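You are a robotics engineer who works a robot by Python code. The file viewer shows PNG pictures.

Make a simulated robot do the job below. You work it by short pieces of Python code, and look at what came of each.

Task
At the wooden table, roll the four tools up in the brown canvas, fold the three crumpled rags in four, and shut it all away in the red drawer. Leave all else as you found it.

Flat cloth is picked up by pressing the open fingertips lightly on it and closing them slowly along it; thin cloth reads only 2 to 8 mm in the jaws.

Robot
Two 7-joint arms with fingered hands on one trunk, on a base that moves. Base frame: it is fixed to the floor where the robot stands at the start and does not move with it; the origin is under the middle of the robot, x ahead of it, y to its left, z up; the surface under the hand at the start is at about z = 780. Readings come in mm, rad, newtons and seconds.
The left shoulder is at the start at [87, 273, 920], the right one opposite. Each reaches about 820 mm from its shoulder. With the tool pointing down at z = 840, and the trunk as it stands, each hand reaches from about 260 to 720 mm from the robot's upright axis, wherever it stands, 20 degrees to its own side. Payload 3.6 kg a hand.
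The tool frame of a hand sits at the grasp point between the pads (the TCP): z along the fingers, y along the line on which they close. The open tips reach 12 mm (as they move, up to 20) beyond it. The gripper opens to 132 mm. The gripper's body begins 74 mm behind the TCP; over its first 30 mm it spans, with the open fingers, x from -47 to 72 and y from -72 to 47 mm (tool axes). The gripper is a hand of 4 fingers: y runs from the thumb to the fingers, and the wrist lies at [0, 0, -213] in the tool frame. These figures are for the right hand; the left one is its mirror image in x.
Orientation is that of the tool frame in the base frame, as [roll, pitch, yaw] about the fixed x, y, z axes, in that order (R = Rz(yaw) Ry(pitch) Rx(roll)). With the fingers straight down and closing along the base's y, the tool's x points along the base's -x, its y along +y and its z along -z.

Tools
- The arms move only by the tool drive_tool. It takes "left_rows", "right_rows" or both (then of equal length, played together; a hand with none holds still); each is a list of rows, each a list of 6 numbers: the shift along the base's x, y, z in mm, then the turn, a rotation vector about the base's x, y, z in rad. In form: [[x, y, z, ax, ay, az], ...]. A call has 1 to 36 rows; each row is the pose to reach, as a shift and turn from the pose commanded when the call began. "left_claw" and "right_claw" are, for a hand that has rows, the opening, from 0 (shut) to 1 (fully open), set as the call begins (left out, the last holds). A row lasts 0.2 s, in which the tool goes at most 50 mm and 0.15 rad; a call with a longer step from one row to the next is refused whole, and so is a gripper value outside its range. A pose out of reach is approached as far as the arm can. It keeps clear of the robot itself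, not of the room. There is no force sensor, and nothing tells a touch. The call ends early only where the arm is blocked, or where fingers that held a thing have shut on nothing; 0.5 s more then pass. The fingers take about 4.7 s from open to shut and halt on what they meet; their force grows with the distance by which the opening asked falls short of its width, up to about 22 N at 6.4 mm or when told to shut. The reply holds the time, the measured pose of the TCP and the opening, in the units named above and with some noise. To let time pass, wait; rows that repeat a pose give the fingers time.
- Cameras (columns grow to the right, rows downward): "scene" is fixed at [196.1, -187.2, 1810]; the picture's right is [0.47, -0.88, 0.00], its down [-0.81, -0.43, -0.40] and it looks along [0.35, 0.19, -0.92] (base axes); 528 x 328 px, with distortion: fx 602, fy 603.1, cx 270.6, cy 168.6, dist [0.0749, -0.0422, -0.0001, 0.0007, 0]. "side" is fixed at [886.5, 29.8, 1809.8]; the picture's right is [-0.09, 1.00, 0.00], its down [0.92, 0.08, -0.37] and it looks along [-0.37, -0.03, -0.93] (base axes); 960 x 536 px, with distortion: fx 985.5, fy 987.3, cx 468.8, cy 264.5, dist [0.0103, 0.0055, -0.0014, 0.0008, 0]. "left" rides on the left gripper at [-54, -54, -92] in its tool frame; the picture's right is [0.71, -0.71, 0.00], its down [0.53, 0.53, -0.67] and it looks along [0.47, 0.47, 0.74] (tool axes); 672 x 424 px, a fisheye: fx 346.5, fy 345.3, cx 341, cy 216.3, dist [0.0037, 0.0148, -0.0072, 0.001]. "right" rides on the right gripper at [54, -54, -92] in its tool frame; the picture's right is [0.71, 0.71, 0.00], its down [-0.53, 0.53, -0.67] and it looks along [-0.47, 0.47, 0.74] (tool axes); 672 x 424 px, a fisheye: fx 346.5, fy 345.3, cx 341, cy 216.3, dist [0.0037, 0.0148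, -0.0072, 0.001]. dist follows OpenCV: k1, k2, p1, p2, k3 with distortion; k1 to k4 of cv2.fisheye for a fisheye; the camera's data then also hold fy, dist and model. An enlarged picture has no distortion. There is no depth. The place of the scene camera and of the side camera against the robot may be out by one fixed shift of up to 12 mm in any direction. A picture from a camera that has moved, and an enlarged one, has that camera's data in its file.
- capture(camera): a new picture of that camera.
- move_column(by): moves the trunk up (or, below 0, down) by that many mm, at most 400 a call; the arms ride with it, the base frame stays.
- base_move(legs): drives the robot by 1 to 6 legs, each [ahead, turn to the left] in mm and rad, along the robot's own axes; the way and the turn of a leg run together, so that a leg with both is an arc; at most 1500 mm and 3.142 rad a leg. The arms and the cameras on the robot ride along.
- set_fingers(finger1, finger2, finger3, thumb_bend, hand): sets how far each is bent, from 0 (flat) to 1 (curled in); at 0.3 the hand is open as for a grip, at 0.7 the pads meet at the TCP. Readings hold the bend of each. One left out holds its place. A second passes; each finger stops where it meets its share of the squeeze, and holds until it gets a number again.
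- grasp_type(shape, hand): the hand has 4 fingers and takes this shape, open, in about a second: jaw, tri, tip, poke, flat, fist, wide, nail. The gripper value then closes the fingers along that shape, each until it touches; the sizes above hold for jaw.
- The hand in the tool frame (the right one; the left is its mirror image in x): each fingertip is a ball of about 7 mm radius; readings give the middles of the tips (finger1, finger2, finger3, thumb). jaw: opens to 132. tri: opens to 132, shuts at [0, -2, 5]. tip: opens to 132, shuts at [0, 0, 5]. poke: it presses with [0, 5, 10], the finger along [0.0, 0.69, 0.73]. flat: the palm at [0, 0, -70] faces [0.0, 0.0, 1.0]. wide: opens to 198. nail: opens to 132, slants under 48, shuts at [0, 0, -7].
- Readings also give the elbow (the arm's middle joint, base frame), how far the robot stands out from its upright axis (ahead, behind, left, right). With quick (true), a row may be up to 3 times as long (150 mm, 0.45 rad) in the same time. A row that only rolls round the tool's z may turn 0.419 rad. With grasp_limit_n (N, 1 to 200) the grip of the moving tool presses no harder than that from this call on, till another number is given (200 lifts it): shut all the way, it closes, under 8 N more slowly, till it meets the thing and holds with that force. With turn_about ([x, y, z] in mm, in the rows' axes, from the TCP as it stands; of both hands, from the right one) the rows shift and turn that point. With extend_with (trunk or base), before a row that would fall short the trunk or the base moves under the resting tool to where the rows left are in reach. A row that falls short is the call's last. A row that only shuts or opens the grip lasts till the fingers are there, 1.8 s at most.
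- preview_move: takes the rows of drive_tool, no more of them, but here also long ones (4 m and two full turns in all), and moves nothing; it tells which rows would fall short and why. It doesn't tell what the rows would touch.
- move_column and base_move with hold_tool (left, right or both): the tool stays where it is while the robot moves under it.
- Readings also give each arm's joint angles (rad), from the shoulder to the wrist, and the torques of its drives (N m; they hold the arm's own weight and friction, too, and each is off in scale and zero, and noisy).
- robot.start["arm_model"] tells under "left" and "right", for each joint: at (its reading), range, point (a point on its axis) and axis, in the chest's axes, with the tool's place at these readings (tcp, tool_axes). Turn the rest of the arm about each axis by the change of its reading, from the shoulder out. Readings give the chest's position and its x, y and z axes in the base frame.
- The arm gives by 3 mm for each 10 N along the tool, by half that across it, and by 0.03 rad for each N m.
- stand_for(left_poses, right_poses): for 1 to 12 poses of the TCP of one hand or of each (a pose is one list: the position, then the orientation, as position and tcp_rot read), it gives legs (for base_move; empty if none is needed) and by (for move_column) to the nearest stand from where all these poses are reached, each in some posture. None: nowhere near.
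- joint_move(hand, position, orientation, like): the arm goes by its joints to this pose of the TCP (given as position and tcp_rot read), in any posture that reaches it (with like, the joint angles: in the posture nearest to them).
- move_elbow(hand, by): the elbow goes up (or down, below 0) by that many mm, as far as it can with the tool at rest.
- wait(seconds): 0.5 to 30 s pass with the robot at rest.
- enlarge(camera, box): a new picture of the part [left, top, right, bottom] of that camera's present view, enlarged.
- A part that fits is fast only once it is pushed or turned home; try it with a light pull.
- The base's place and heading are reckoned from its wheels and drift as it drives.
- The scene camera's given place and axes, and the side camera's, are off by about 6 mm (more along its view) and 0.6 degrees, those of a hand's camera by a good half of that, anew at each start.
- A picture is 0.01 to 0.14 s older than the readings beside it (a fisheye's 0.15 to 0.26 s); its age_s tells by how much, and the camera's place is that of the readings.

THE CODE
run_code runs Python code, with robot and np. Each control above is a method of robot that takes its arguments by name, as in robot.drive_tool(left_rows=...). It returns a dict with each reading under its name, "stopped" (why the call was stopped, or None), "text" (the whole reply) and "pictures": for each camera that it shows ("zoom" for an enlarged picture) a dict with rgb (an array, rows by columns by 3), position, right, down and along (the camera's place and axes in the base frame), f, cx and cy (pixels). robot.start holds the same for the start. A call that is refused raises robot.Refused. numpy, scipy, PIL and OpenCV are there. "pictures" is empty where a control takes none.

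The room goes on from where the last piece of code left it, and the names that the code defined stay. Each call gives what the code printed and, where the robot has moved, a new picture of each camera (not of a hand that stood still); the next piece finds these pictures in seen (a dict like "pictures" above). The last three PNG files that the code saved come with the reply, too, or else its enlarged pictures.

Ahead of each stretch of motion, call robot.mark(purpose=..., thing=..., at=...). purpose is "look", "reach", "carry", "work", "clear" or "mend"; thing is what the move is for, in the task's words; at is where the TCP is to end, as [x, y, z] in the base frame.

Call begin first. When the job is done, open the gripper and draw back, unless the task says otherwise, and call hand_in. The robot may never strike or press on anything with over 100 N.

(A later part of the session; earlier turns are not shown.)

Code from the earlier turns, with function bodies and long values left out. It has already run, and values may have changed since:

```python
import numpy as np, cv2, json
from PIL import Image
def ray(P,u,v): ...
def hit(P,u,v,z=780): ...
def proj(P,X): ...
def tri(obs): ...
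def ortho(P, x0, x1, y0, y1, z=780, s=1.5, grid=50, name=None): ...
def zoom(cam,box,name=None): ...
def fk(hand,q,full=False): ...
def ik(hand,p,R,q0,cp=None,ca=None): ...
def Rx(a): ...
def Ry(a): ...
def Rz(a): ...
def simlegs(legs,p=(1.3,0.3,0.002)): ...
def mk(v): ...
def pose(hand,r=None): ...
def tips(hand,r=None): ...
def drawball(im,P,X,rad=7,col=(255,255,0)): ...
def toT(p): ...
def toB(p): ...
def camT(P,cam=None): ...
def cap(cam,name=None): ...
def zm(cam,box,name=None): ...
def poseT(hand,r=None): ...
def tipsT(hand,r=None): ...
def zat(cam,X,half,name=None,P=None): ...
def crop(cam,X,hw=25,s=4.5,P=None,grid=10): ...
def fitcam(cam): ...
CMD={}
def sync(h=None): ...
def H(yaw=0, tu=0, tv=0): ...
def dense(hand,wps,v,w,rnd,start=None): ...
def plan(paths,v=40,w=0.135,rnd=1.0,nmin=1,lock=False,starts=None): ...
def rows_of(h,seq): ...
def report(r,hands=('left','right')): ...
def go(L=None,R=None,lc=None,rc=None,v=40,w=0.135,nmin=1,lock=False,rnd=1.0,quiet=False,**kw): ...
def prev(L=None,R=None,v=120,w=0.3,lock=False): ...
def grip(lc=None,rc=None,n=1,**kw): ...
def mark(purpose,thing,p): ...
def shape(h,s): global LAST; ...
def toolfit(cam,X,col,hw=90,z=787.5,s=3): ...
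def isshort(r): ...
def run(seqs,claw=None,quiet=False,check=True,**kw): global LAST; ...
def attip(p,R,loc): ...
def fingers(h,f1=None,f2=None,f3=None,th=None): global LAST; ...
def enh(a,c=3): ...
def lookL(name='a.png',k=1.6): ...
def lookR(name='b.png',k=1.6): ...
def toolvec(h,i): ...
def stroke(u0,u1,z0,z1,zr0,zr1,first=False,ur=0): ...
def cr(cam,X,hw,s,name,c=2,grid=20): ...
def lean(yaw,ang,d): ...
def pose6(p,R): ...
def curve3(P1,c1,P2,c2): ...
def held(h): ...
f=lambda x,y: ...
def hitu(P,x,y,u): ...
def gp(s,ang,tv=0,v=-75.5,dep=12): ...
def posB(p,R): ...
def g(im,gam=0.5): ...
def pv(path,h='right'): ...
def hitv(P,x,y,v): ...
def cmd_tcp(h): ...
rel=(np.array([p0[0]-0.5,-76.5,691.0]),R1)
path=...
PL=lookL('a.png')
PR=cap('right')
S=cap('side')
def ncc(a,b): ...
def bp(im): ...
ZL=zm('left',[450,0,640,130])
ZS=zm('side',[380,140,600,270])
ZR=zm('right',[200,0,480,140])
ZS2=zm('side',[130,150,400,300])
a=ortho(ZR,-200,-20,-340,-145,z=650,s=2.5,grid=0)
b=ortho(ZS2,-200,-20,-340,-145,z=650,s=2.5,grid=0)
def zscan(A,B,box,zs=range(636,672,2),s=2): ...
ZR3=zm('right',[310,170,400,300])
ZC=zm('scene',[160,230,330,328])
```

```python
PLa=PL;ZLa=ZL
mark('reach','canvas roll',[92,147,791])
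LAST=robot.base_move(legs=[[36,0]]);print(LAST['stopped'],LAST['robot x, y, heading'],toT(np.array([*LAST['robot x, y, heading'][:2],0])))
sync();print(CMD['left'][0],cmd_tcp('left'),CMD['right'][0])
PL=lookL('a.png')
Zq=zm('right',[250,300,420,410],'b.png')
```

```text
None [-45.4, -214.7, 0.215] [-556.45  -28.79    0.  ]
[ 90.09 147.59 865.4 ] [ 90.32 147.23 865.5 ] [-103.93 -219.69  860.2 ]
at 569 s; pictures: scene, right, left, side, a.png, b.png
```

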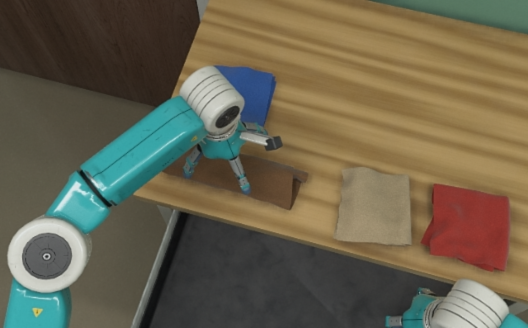

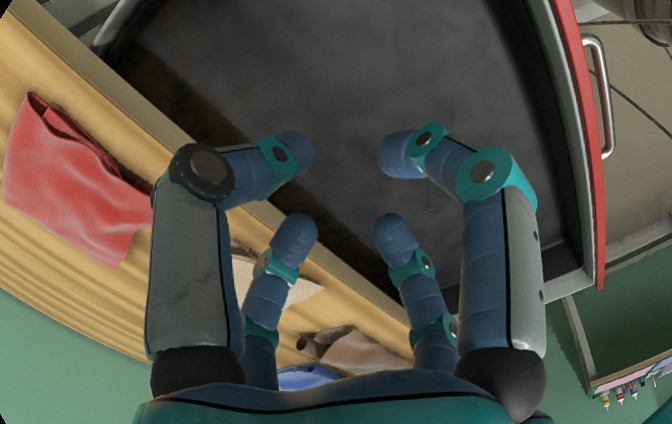

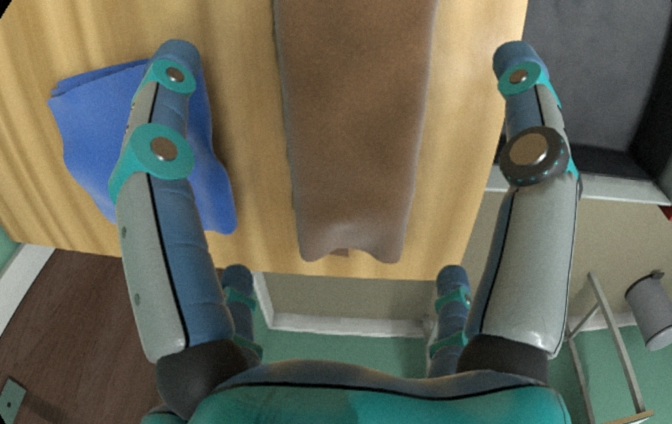

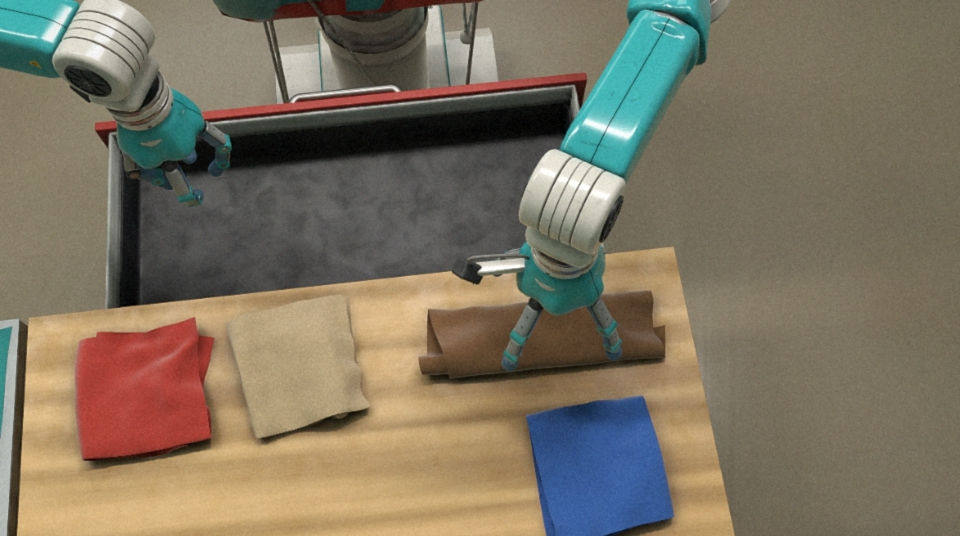

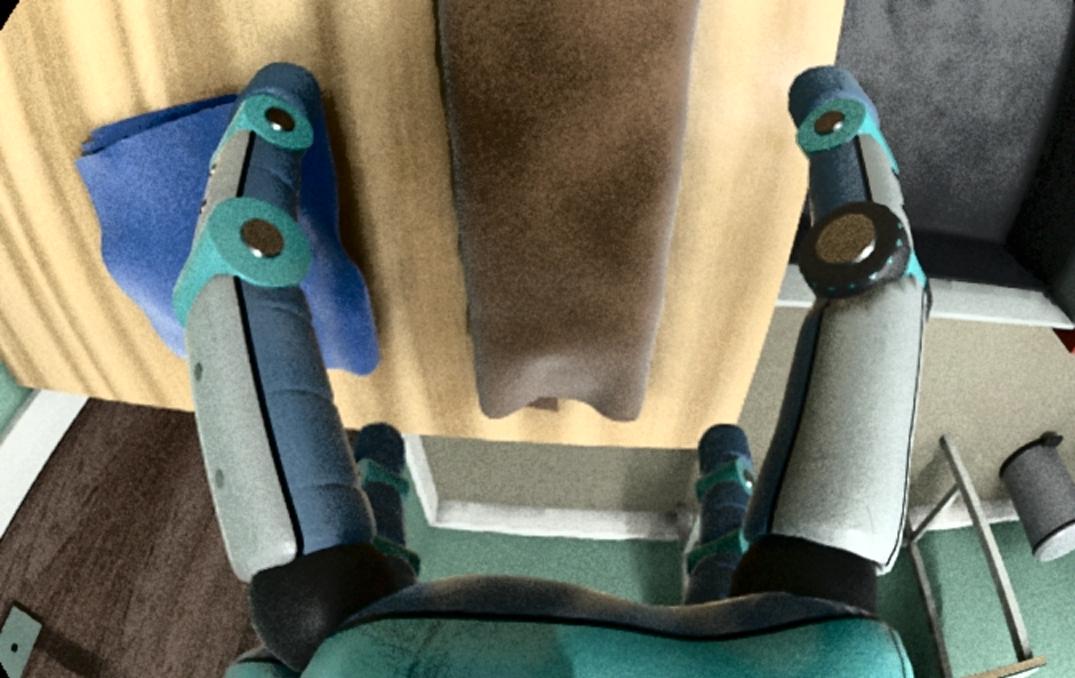

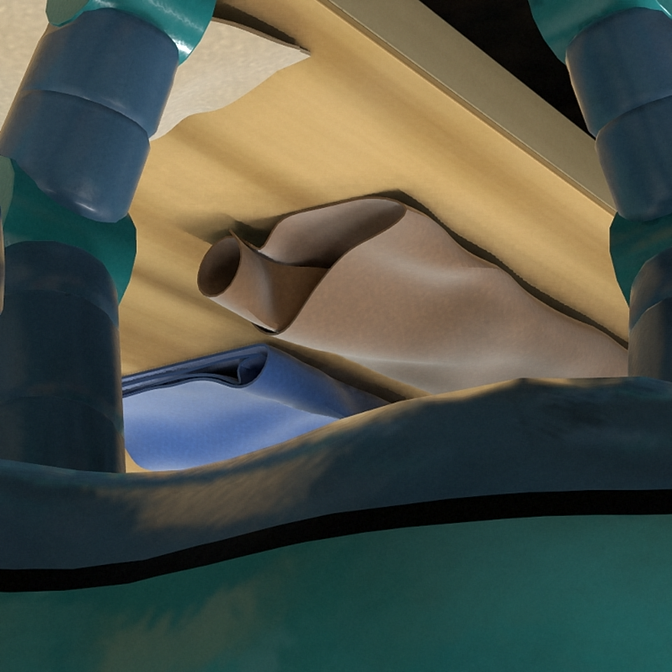

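```python
for px in [(440,20),(452,150),(468,290),(480,405)]:print('rear',hit(PL,px[0]/1.6,px[1]/1.6,789))
for px in [(698,20),(683,150),(664,290),(640,412)]:print('front',hit(PL,px[0]/1.6,px[1]/1.6,786))
for px in [(843,10),(800,215),(737,440)]:print('table edge',hit(PL,px[0]/1.6,px[1]/1.6,777))
ZL=zm('left',[250,0,460,280]);ZS=zm('side',[400,250,690,412]);ZC=zm('scene',[150,110,330,222])
def bp2(im,a=1.2,b=6):
    x=im.astype(np.float32).mean(2);return cv2.GaussianBlur(x,(0,0),a)-cv2.GaussianBlur(x,(0,0),b)
def sweep(A,B,box,zs,s=2,win=9,off=(0,0)):
    best=None
    C=[]
    for z in zs:
        a=bp2(ortho(A,*box,z=z,s=s,grid=0));b=bp2(ortho(B,box[0]+off[0],box[1]+off[0],box[2]+off[1],box[3]+off[1],z=z,s=s,grid=0))
        G_=lambda x:cv2.GaussianBlur(x,(0,0),win)
        C.append(G_(a*b)/np.sqrt(G_(a*a)*G_(b*b)+1e-6))
    C=np.array(C);return np.array(zs)[C.argmax(0)],C.max(0)
box=(40,150,80,270)
Zm,Cm=sweep(ZL,PLa,box,np.arange(774,815,1.0))
im=cv2.applyColorMap(np.clip((Zm-775)*7,0,255).astype(np.uint8),cv2.COLORMAP_JET)[:,:,::-1]
Image.fromarray(cv2.resize(np.vstack([im,enh(ortho(ZL,*box,z=795,s=2,grid=20))]),None,fx=2,fy=2)).save('a.png')
for v in (95,110,130,150,170,190,210,230):
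    print(v,[(u,int(Zm[int((150-u)*2),int((270-v)*2)])) for u in range(60,131,10)])
```

```text
rear [129.33  95.38 789.  ]
rear [128.46 138.96 789.  ]
rear [127.28 196.25 789.  ]
rear [127.54 261.64 789.  ]
front [ 53.3   93.36 786.  ]
front [ 53.33 136.53 786.  ]
front [ 52.74 193.2  786.  ]
front [ 53.69 262.6  786.  ]
table edge [  4.64  83.13 777.  ]
table edge [  3.78 160.3  777.  ]
table edge [ -1.82 290.79 777.  ]
95 [(60, 801), (70, 814), (80, 811), (90, 812), (100, 813), (110, 794), (120, 775), (130, 775)]
110 [(60, 800), (70, 801), (80, 809), (90, 780), (100, 806), (110, 806), (120, 778), (130, 777)]
130 [(60, 803), (70, 812), (80, 805), (90, 806), (100, 787), (110, 811), (120, 806), (130, 777)]
150 [(60, 801), (70, 801), (80, 780), (90, 805), (100, 780), (110, 806), (120, 808), (130, 774)]
170 [(60, 803), (70, 803), (80, 811), (90, 784), (100, 794), (110, 814), (120, 813), (130, 775)]
190 [(60, 806), (70, 814), (80, 804), (90, 814), (100, 814), (110, 814), (120, 794), (130, 792)]
210 [(60, 806), (70, 793), (80, 813), (90, 812), (100, 814), (110, 797), (120, 797), (130, 795)]
230 [(60, 809), (70, 804), (80, 800), (90, 792), (100, 800), (110, 774), (120, 799), (130, 798)]
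at 569 s; pictures: a.png
```

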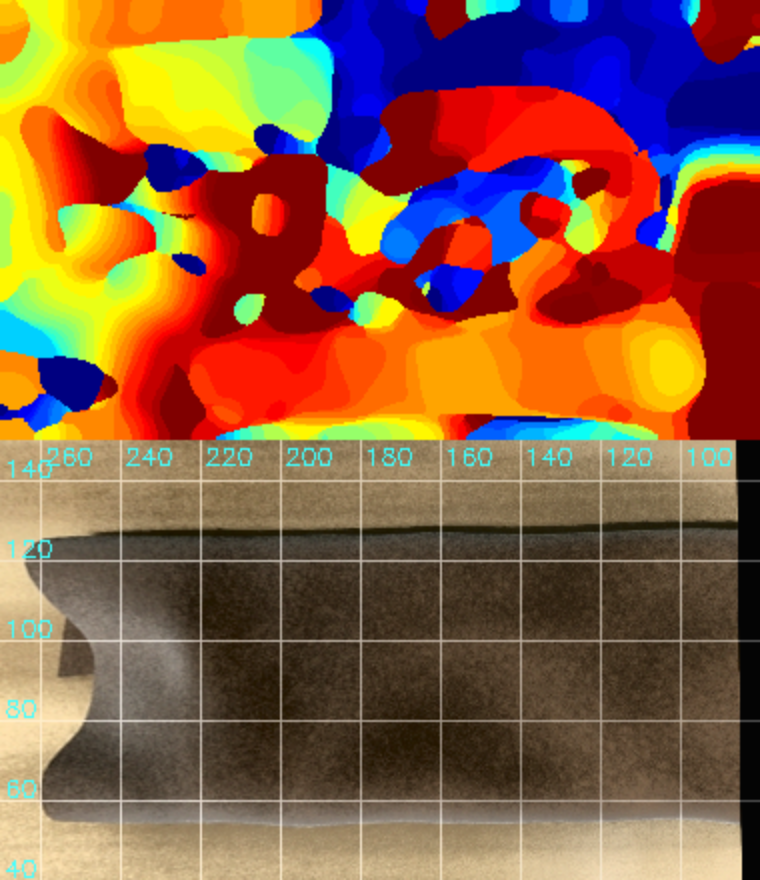

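```python
RL=H(-45,0,0)
go(L=[([91.5,147,830],H(-45,1,0),22),([91.5,147,791],RL,12)])
print(tipsT('left'))
PL=lookL('b.png')
grip(lc=78,grasp_limit_n=10)
print(tipsT('left'),LAST['left_bend'])
PL=lookL('a.png');Zq=zm('right',[250,280,420,400],'c.png')
```

```text
left t=570.5 pos [ 91.2 147.2 791. ] err [-0.3  0.2 -0. ] rot err [-0.3 -0.  -0.1] gap 132.0 jaw q [2.018, 0.632, -1.637, 0.833, -1.164, 1.562, -1.775]
[[143.16  95.9  786.59]
 [142.36 198.06 784.34]
 [ 39.06 199.12 785.81]
 [ 39.57  95.09 785.27]]
left t=572.2 pos [ 91.5 146.7 791.1] err [ 0.  -0.3  0.1] rot err [-0.3 -0.  -0.1] gap 60.0 jaw q [2.018, 0.63, -1.637, 0.829, -1.164, 1.564, -1.777]
[[108.98 128.47 789.1 ]
 [114.83 168.34 787.79]
 [ 68.23 169.6  787.57]
 [ 64.35 119.54 787.54]] [0.6, 0.55, 0.54, 0.5]
at 573 s; pictures: scene, left, side, b.png, a.png, c.png
```

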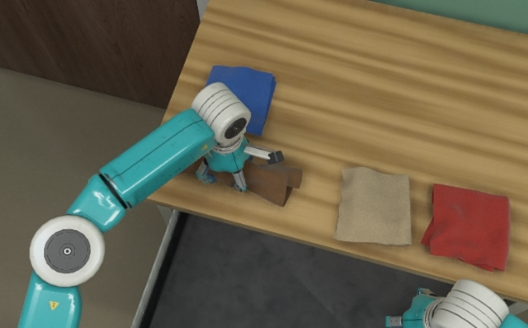

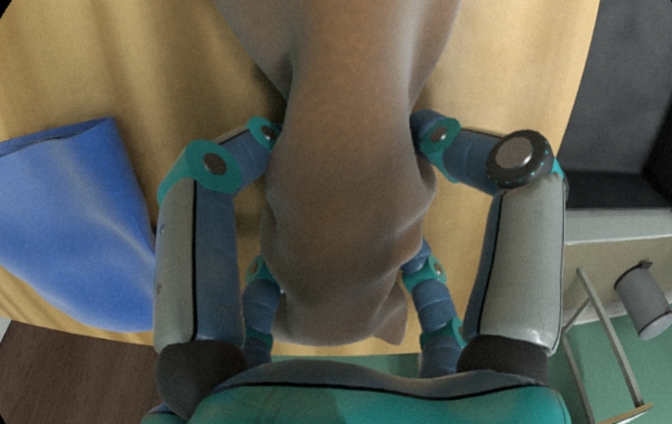

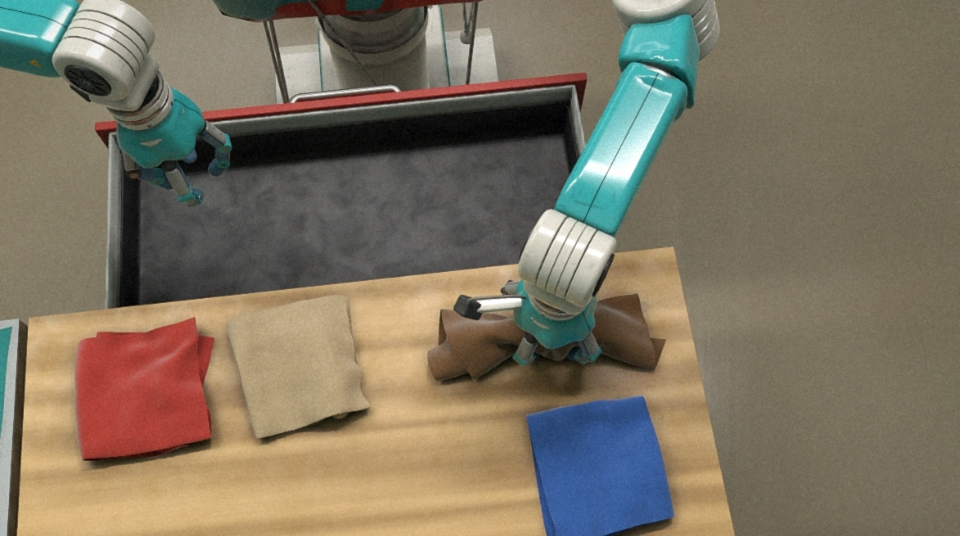

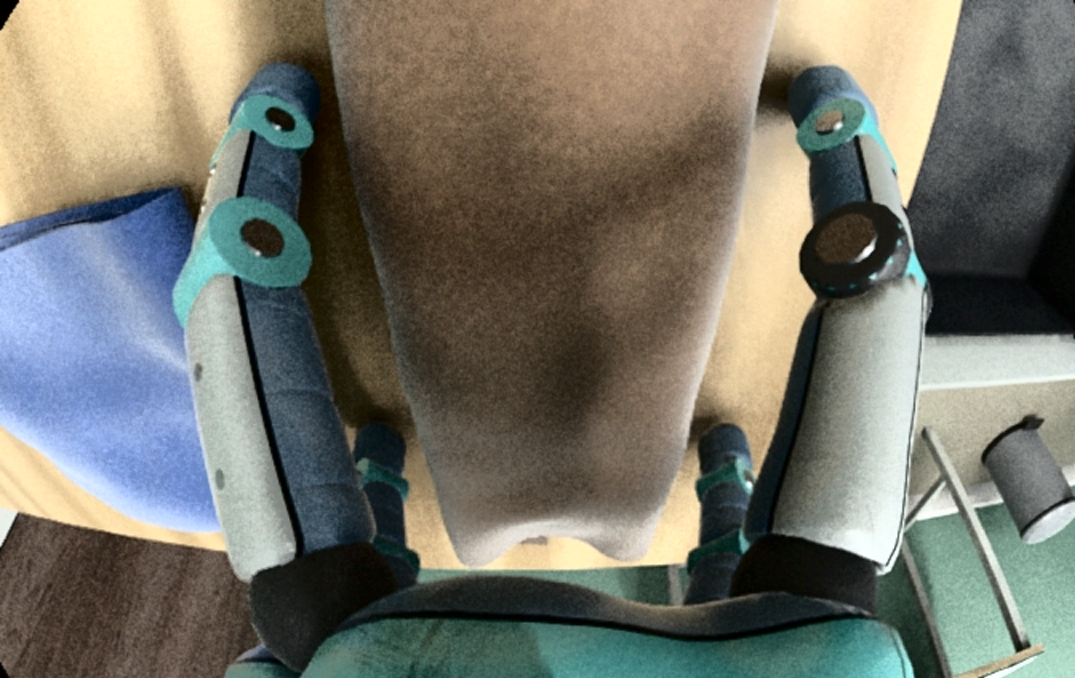

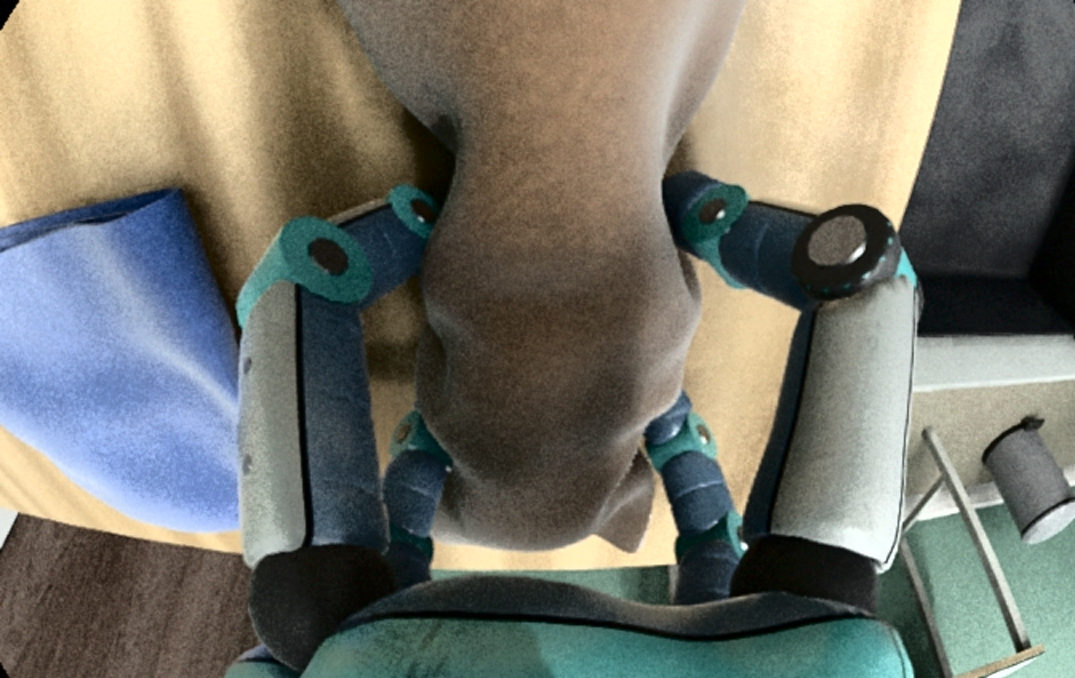

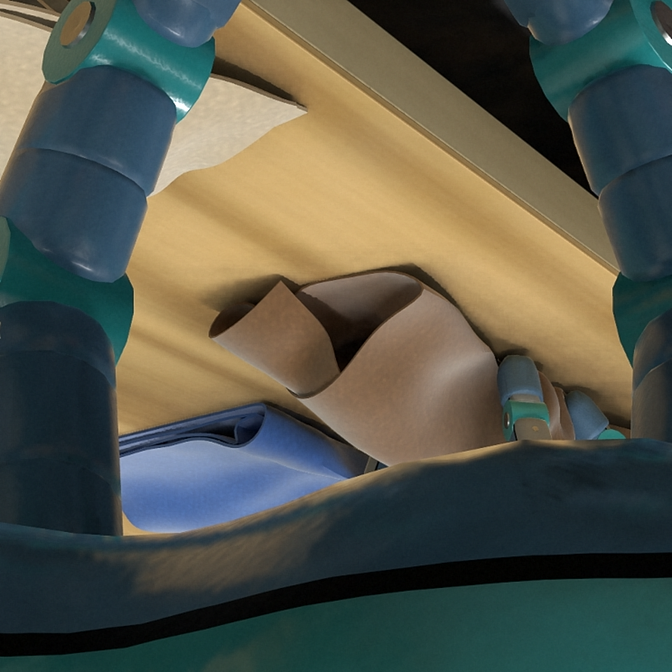

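```python
mark('carry','canvas roll',[-35,75,672])
go(L=[([91.5,147,803],RL,5),([88,147,835],RL,10)],lc=50,grasp_limit_n=12)
print(tipsT('left'),LAST['left_bend'],LAST['left_joint torques'])
PL=lookL('a.png');Zq=zm('right',[250,280,420,400],'c.png');Zs=zm('side',[400,250,690,412],'b.png')
```

```text
left t=574.8 pos [ 87.8 146.7 834.6] err [-0.2 -0.3 -0.4] rot err [-0.3 -0.  -0.1] gap 42.0 jaw q [2.08, 0.627, -1.616, 0.773, -1.15, 1.649, -1.799]
[[102.04 132.7  829.18]
 [106.75 165.08 827.91]
 [ 69.55 165.41 829.19]
 [ 67.03 125.47 830.11]] [0.62, 0.58, 0.58, 0.55] [17.3, 5.18, 4.38, -2.31, 0.01, -0.03, 0.04]
at 575 s; pictures: scene, left, side, a.png, c.png, b.png
```

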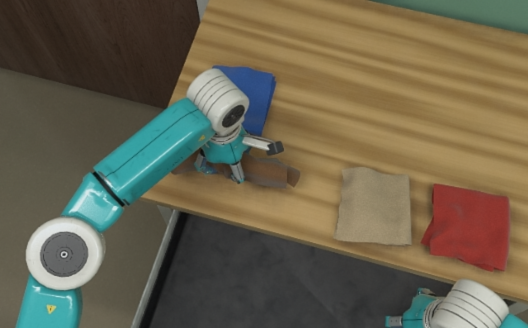

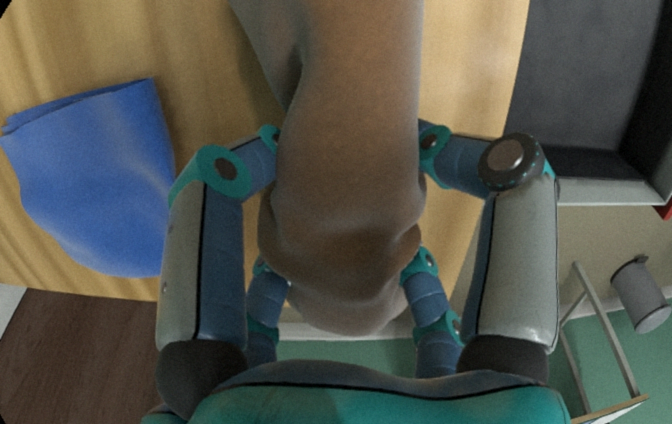

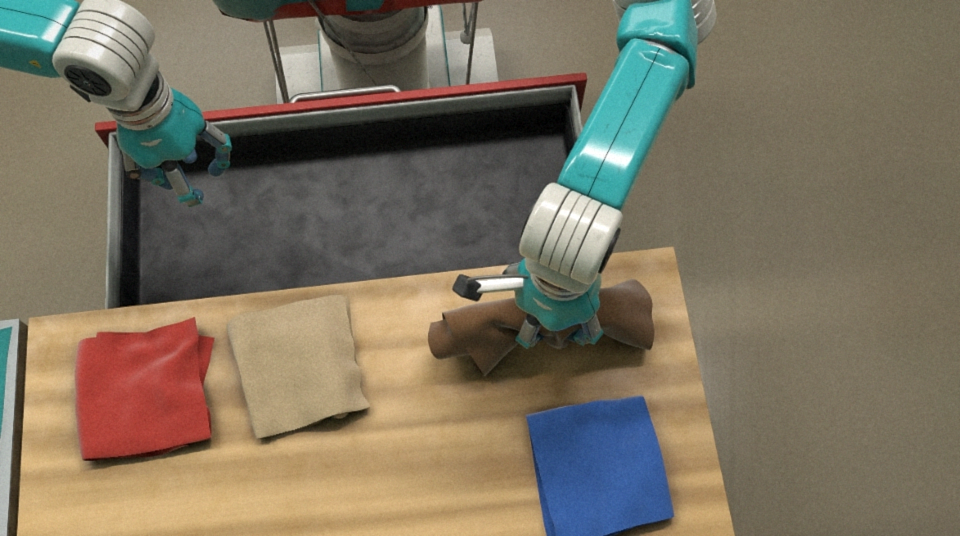

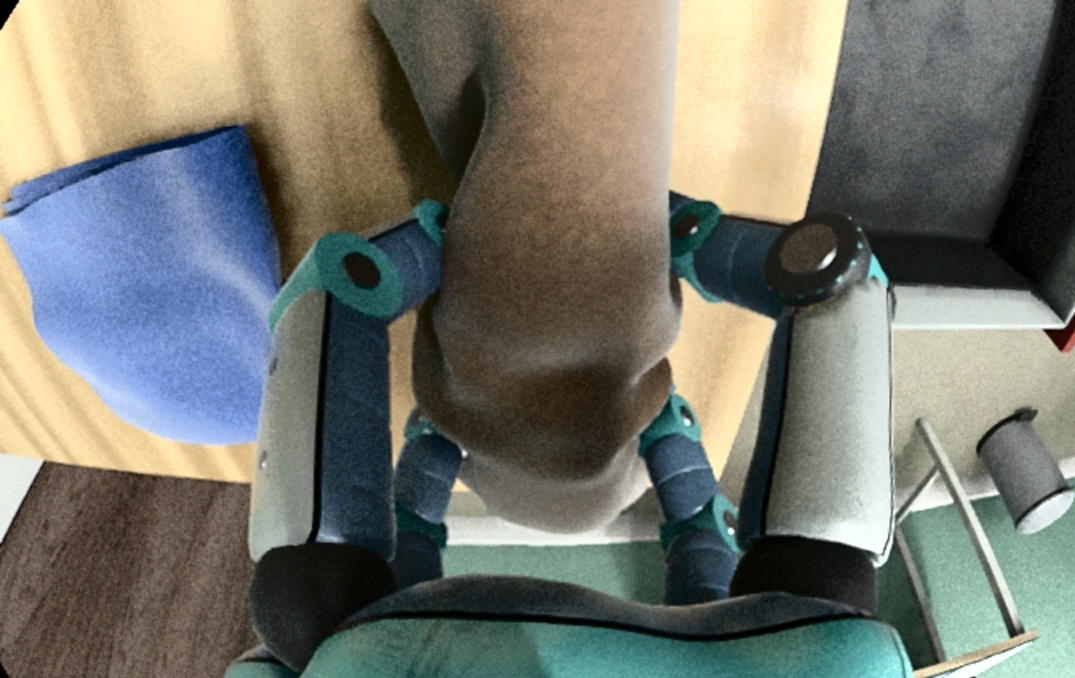

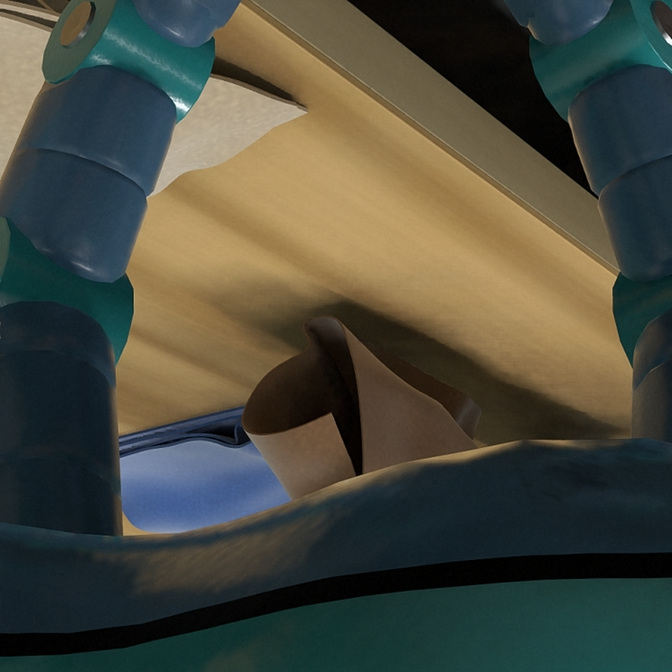

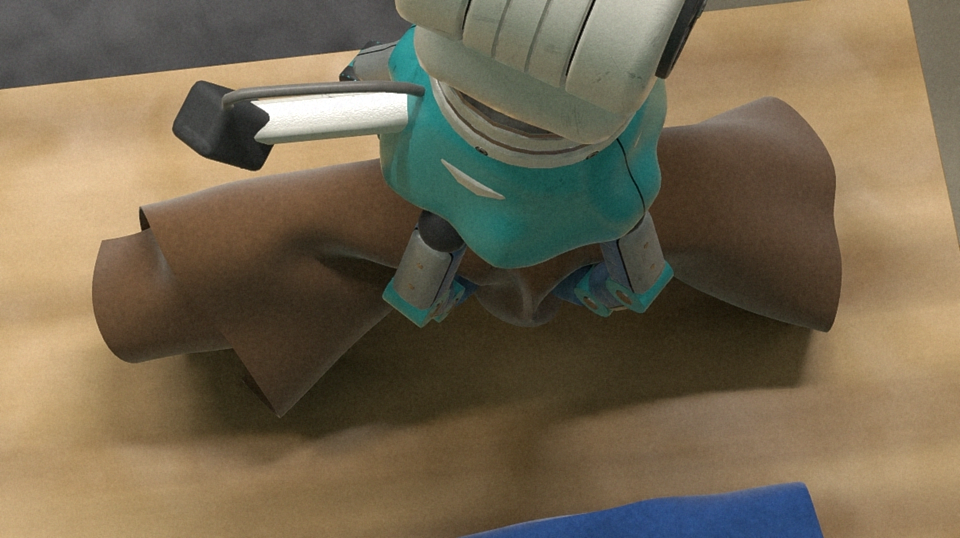

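```python
go(L=[([60,140,846],RL,14),([-50,92,846],RL,22),([-88,80,815],H(-45,2,0),20),([-92,78,735],H(-45,4,0),16)],lc=38)
print(tipsT('left'),LAST['left_bend'],LAST['left_joint torques'])
PL=lookL('a.png');Zq=zat('right',[-92,40,700],110,'c.png');Zs=zm('side',[330,110,650,290],'b.png')
```

```text
left t=578.7 pos [-92.2  77.9 734.8] err [-0.2 -0.1 -0.2] rot err [-0.1  0.3 -0.1] gap 31.8 jaw q [2.098, 0.853, -1.682, 1.89, -1.312, 1.237, -0.972]
[[ -80.55   66.35  730.57]
 [ -76.7    93.56  729.96]
 [-107.94   93.91  728.74]
 [-108.98   59.97  728.34]] [0.65, 0.61, 0.6, 0.59] [13.04, 3.19, 5.79, -2.41, -0.13, -0.18, -0.05]
at 579 s; pictures: scene, left, side, a.png, c.png, b.png
```

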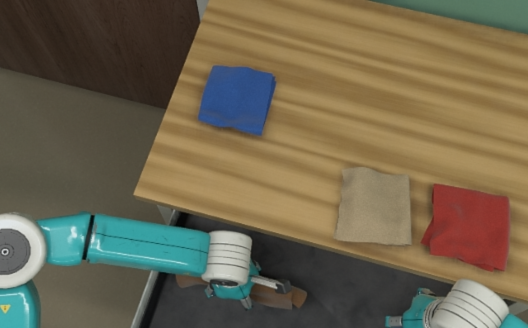

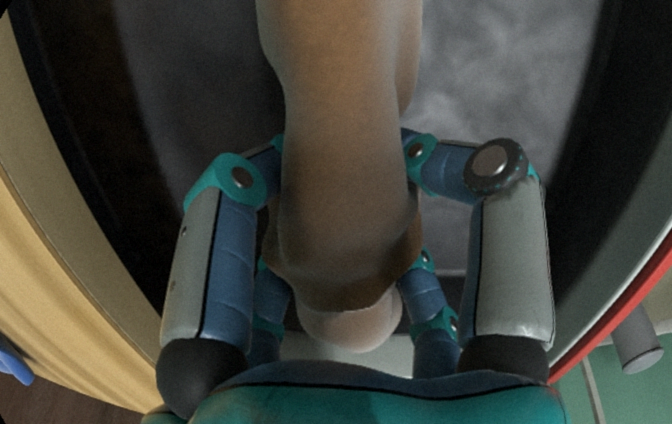

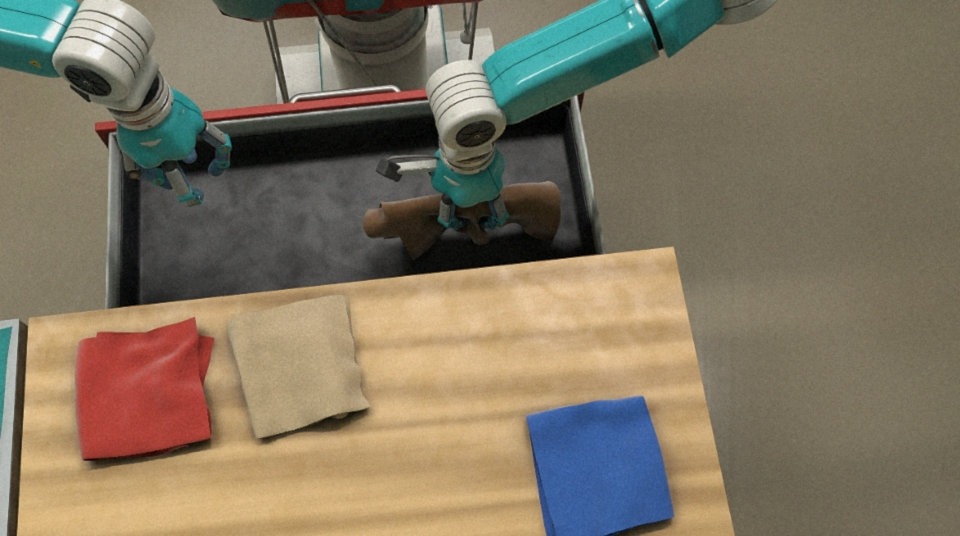

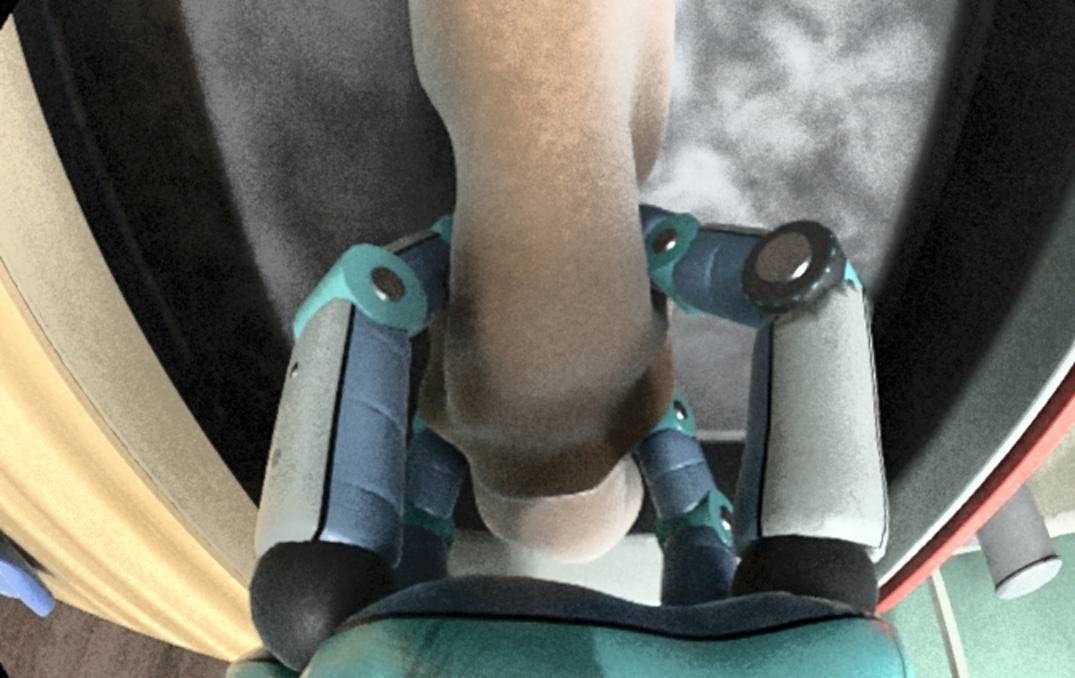

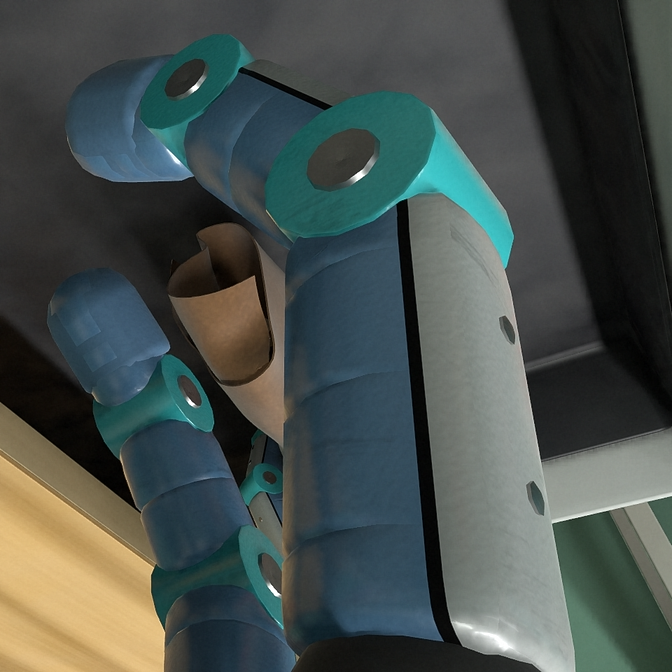

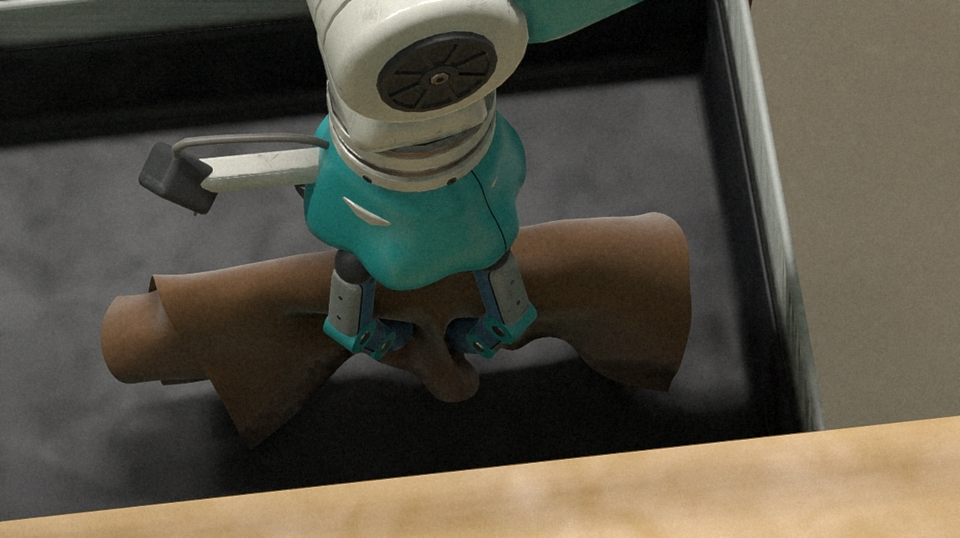

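```python
ZLn=zm('left',[410,0,610,150])
print(zscan(ZLn,ZLa,(-205,-160,30,80),zs=range(644,668,3)))
print(zscan(ZLn,Zs,(-205,-160,30,80),zs=range(644,668,3)))
Image.fromarray(np.hstack([enh(ortho(ZLn,-230,-100,0,130,z=655,s=3,grid=20)),enh(ortho(ZLa,-230,-100,0,130,z=655,s=3,grid=20))])).save('a.png')
ZC=zm('scene',[160,240,320,328]);Image.fromarray(cv2.resize(g(ZC['rgb'],0.7),None,fx=2,fy=2,interpolation=cv2.INTER_CUBIC)).save('b.png')
Zq=zm('right',[345,205,415,285]);Image.fromarray(g(Zq['rgb'],0.6)).save('c.png')
for z in (690,705,720,735):print(z,hit(Zs,250,447,z),hit(Zs,455,402,z),hit(Zs,669,390,z))
print(hitu(PL,690/1.6,436/1.6,-130),hit(PL,690/1.6,436/1.6,657))
for px in [(12,20),(85,250),(245,520)]:print('table lower edge',hit(PL,px[0]/1.6,px[1]/1.6,749))
```

```text
[(644, 0.23, 8.0, 6.0), (647, 0.23, 8.5, 6.5), (650, 0.2, 10.0, 7.5), (653, 0.16, 10.5, 7.5), (656, 0.15, -12.0, 1.0), (659, 0.15, -11.0, 1.5), (662, 0.15, 10.5, 1.5), (665, 0.15, 11.0, 2.0)]
[(644, 0.15, 2.0, 5.0), (647, 0.17, 2.5, 5.5), (650, 0.17, 3.0, 6.5), (653, 0.16, 4.5, 8.0), (656, 0.16, -11.5, -2.0), (659, 0.18, -11.0, -1.0), (662, 0.18, -10.5, 0.5), (665, 0.18, -4.5, 6.5)]
690 [-44.19   0.95 690.  ] [-54.36  85.63 690.  ] [-49.72 172.86 690.  ]
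705 [-38.09   1.19 705.  ] [-48.12  84.72 705.  ] [-43.54 170.78 705.  ]
720 [-31.98   1.44 720.  ] [-41.88  83.82 720.  ] [-37.36 168.69 720.  ]
735 [-25.88   1.68 735.  ] [-35.64  82.91 735.  ] [-31.18 166.6  735.  ]
[-130.    117.74  732.29] [-156.13  209.45  657.  ]
table lower edge [  7.96  -4.52 749.  ]
table lower edge [ 11.01  49.   749.  ]
table lower edge [ 12.71 159.2  749.  ]
at 579 s; pictures: a.png, b.png, c.png
```

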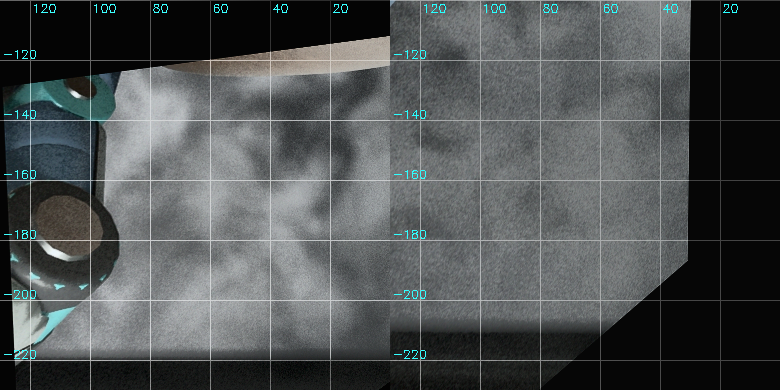

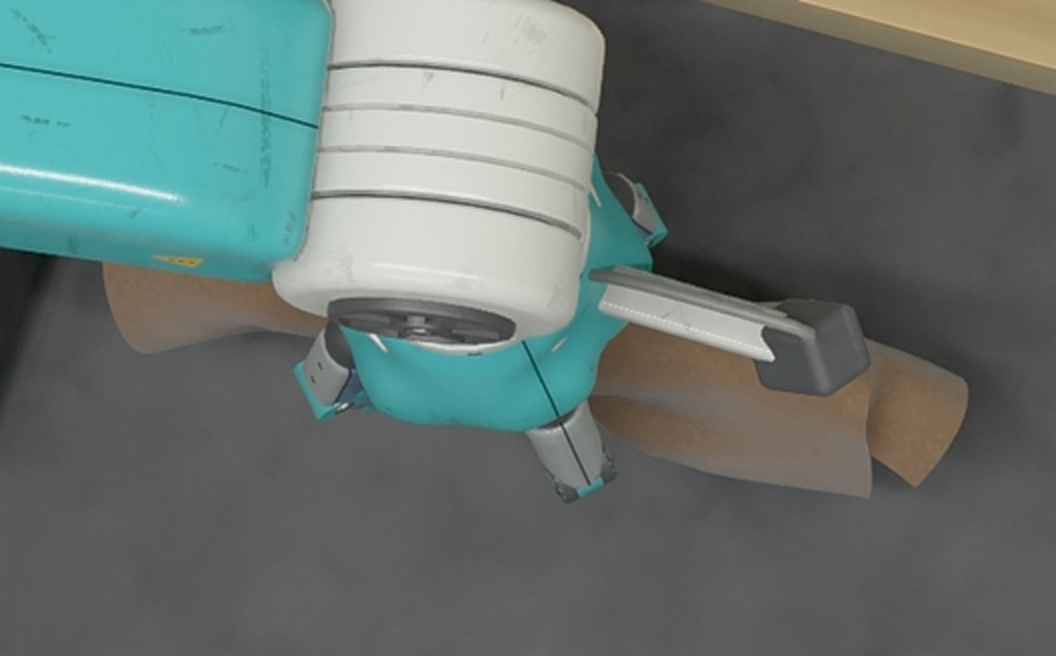

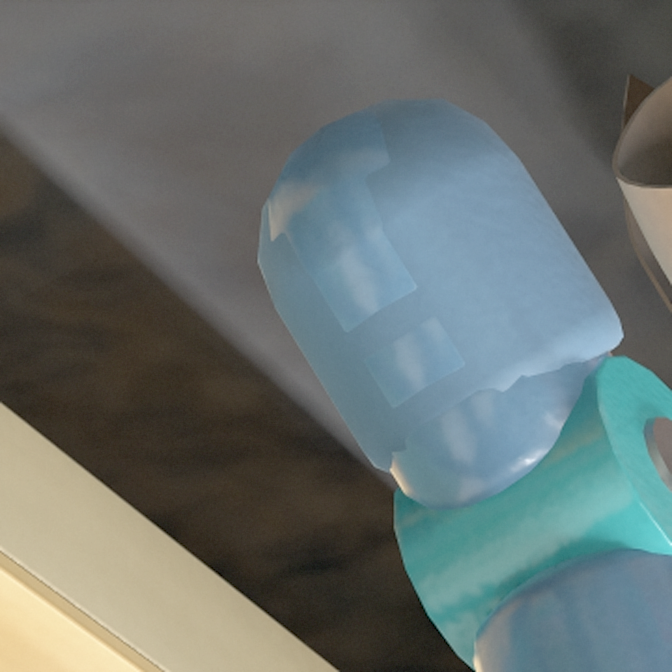

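```python
print('flap corner',tri([(Zs,250,447),(Zq,630,75)]))
PR=cap('right');PL=cap('left');S=cap('side')
ZRf=zm('right',[440,0,620,160])
def edge_u(P,v0,v1,z,u0=-235,u1=-190,s=4):
    a=ortho(P,u0,u1,v0,v1,z=z,s=s,grid=0).astype(float).mean((1,2));a=cv2.GaussianBlur(a[:,None],(0,0),3)[:,0]
    d=-np.diff(a);i=d.argmax();return u1-(i+0.5)/s,round(d.max(),2)
for z in (645,650,655,660,665):
    print(z,'L',edge_u(ZLn,20,60,z),'R',edge_u(ZRf,-250,-180,z),'S_L',edge_u(S,20,60,z),edge_u(S,-70,-30,z),'S_R',edge_u(S,-200,-150,z))
# red front inner top edge in all three, to learn offsets
Image.fromarray(np.hstack([ortho(PL,-270,-210,-40,100,z=742,s=3,grid=10),ortho(PR,-270,-210,-260,-120,z=742,s=3,grid=10)])).save('a.png')
Image.fromarray(np.hstack([ortho(S,-270,-210,-100,40,z=742,s=3,grid=10),ortho(S,-270,-210,-260,-120,z=742,s=3,grid=10)])).save('b.png')
```

```text
flap corner (array([-56.13,   2.35, 667.95]), [3.3, 3.3])
645 L (np.float64(-226.375), np.float64(4.69)) R (np.float64(-217.125), np.float64(3.3)) S_L (np.float64(-201.125), np.float64(4.28)) (np.float64(-214.875), np.float64(2.06)) S_R (np.float64(-214.375), np.float64(1.84))
650 L (np.float64(-222.875), np.float64(4.79)) R (np.float64(-215.875), np.float64(3.39)) S_L (np.float64(-198.375), np.float64(4.27)) (np.float64(-212.375), np.float64(2.07)) S_R (np.float64(-211.625), np.float64(1.84))
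655 L (np.float64(-219.375), np.float64(4.88)) R (np.float64(-214.875), np.float64(3.48)) S_L (np.float64(-195.875), np.float64(4.24)) (np.float64(-209.625), np.float64(2.08)) S_R (np.float64(-208.875), np.float64(1.83))
660 L (np.float64(-215.625), np.float64(4.97)) R (np.float64(-213.875), np.float64(3.57)) S_L (np.float64(-193.125), np.float64(4.24)) (np.float64(-206.875), np.float64(2.09)) S_R (np.float64(-206.375), np.float64(1.83))
665 L (np.float64(-212.125), np.float64(5.09)) R (np.float64(-212.875), np.float64(3.64)) S_L (np.float64(-191.125), np.float64(3.14)) (np.float64(-204.125), np.float64(2.1)) S_R (np.float64(-203.625), np.float64(1.83))
at 579 s; pictures: a.png, b.png
```

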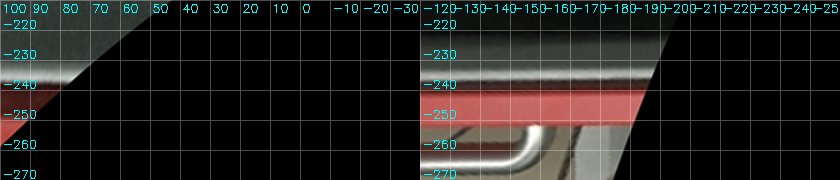

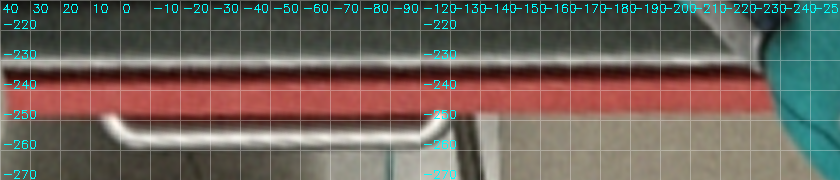

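```python
mark('carry','canvas roll',[-52,78,672])
go(L=[([-130,78,729],H(-45,-3,0),14),([-132,78,710],H(-45,-4,0),10),([-104,78,692],H(-45,-3,0),10),([-74,78,679],H(-45,0,0),9),([-52,78,672],H(-45,3,0),7)])
print(tipsT('left'),LAST['left_bend'],LAST['left_joint torques'])
PL=lookL('a.png');Zs=zm('side',[330,140,650,320],'b.png')
ZC=zm('scene',[150,215,340,328]);Image.fromarray(cv2.resize(g(ZC['rgb'],0.7),None,fx=2,fy=2,interpolation=cv2.INTER_CUBIC)).save('c.png')
```

```text
left t=582.6 pos [-51.6  77.8 674.1] err [ 0.4 -0.2  2.1] rot err [ 0.2 -0.  -0.1] gap 31.8 jaw q [1.979, 0.759, -1.737, 1.71, -1.381, 1.175, -1.07]
[[-40.24  66.82 669.36]
 [-36.12  93.47 669.16]
 [-67.52  93.62 667.  ]
 [-68.42  59.9  667.75]] [0.64, 0.6, 0.6, 0.58] [13.05, 4.15, 4.3, -1.33, -0.27, -0.27, 0.03]
at 584 s; pictures: scene, left, side, a.png, b.png, c.png
```

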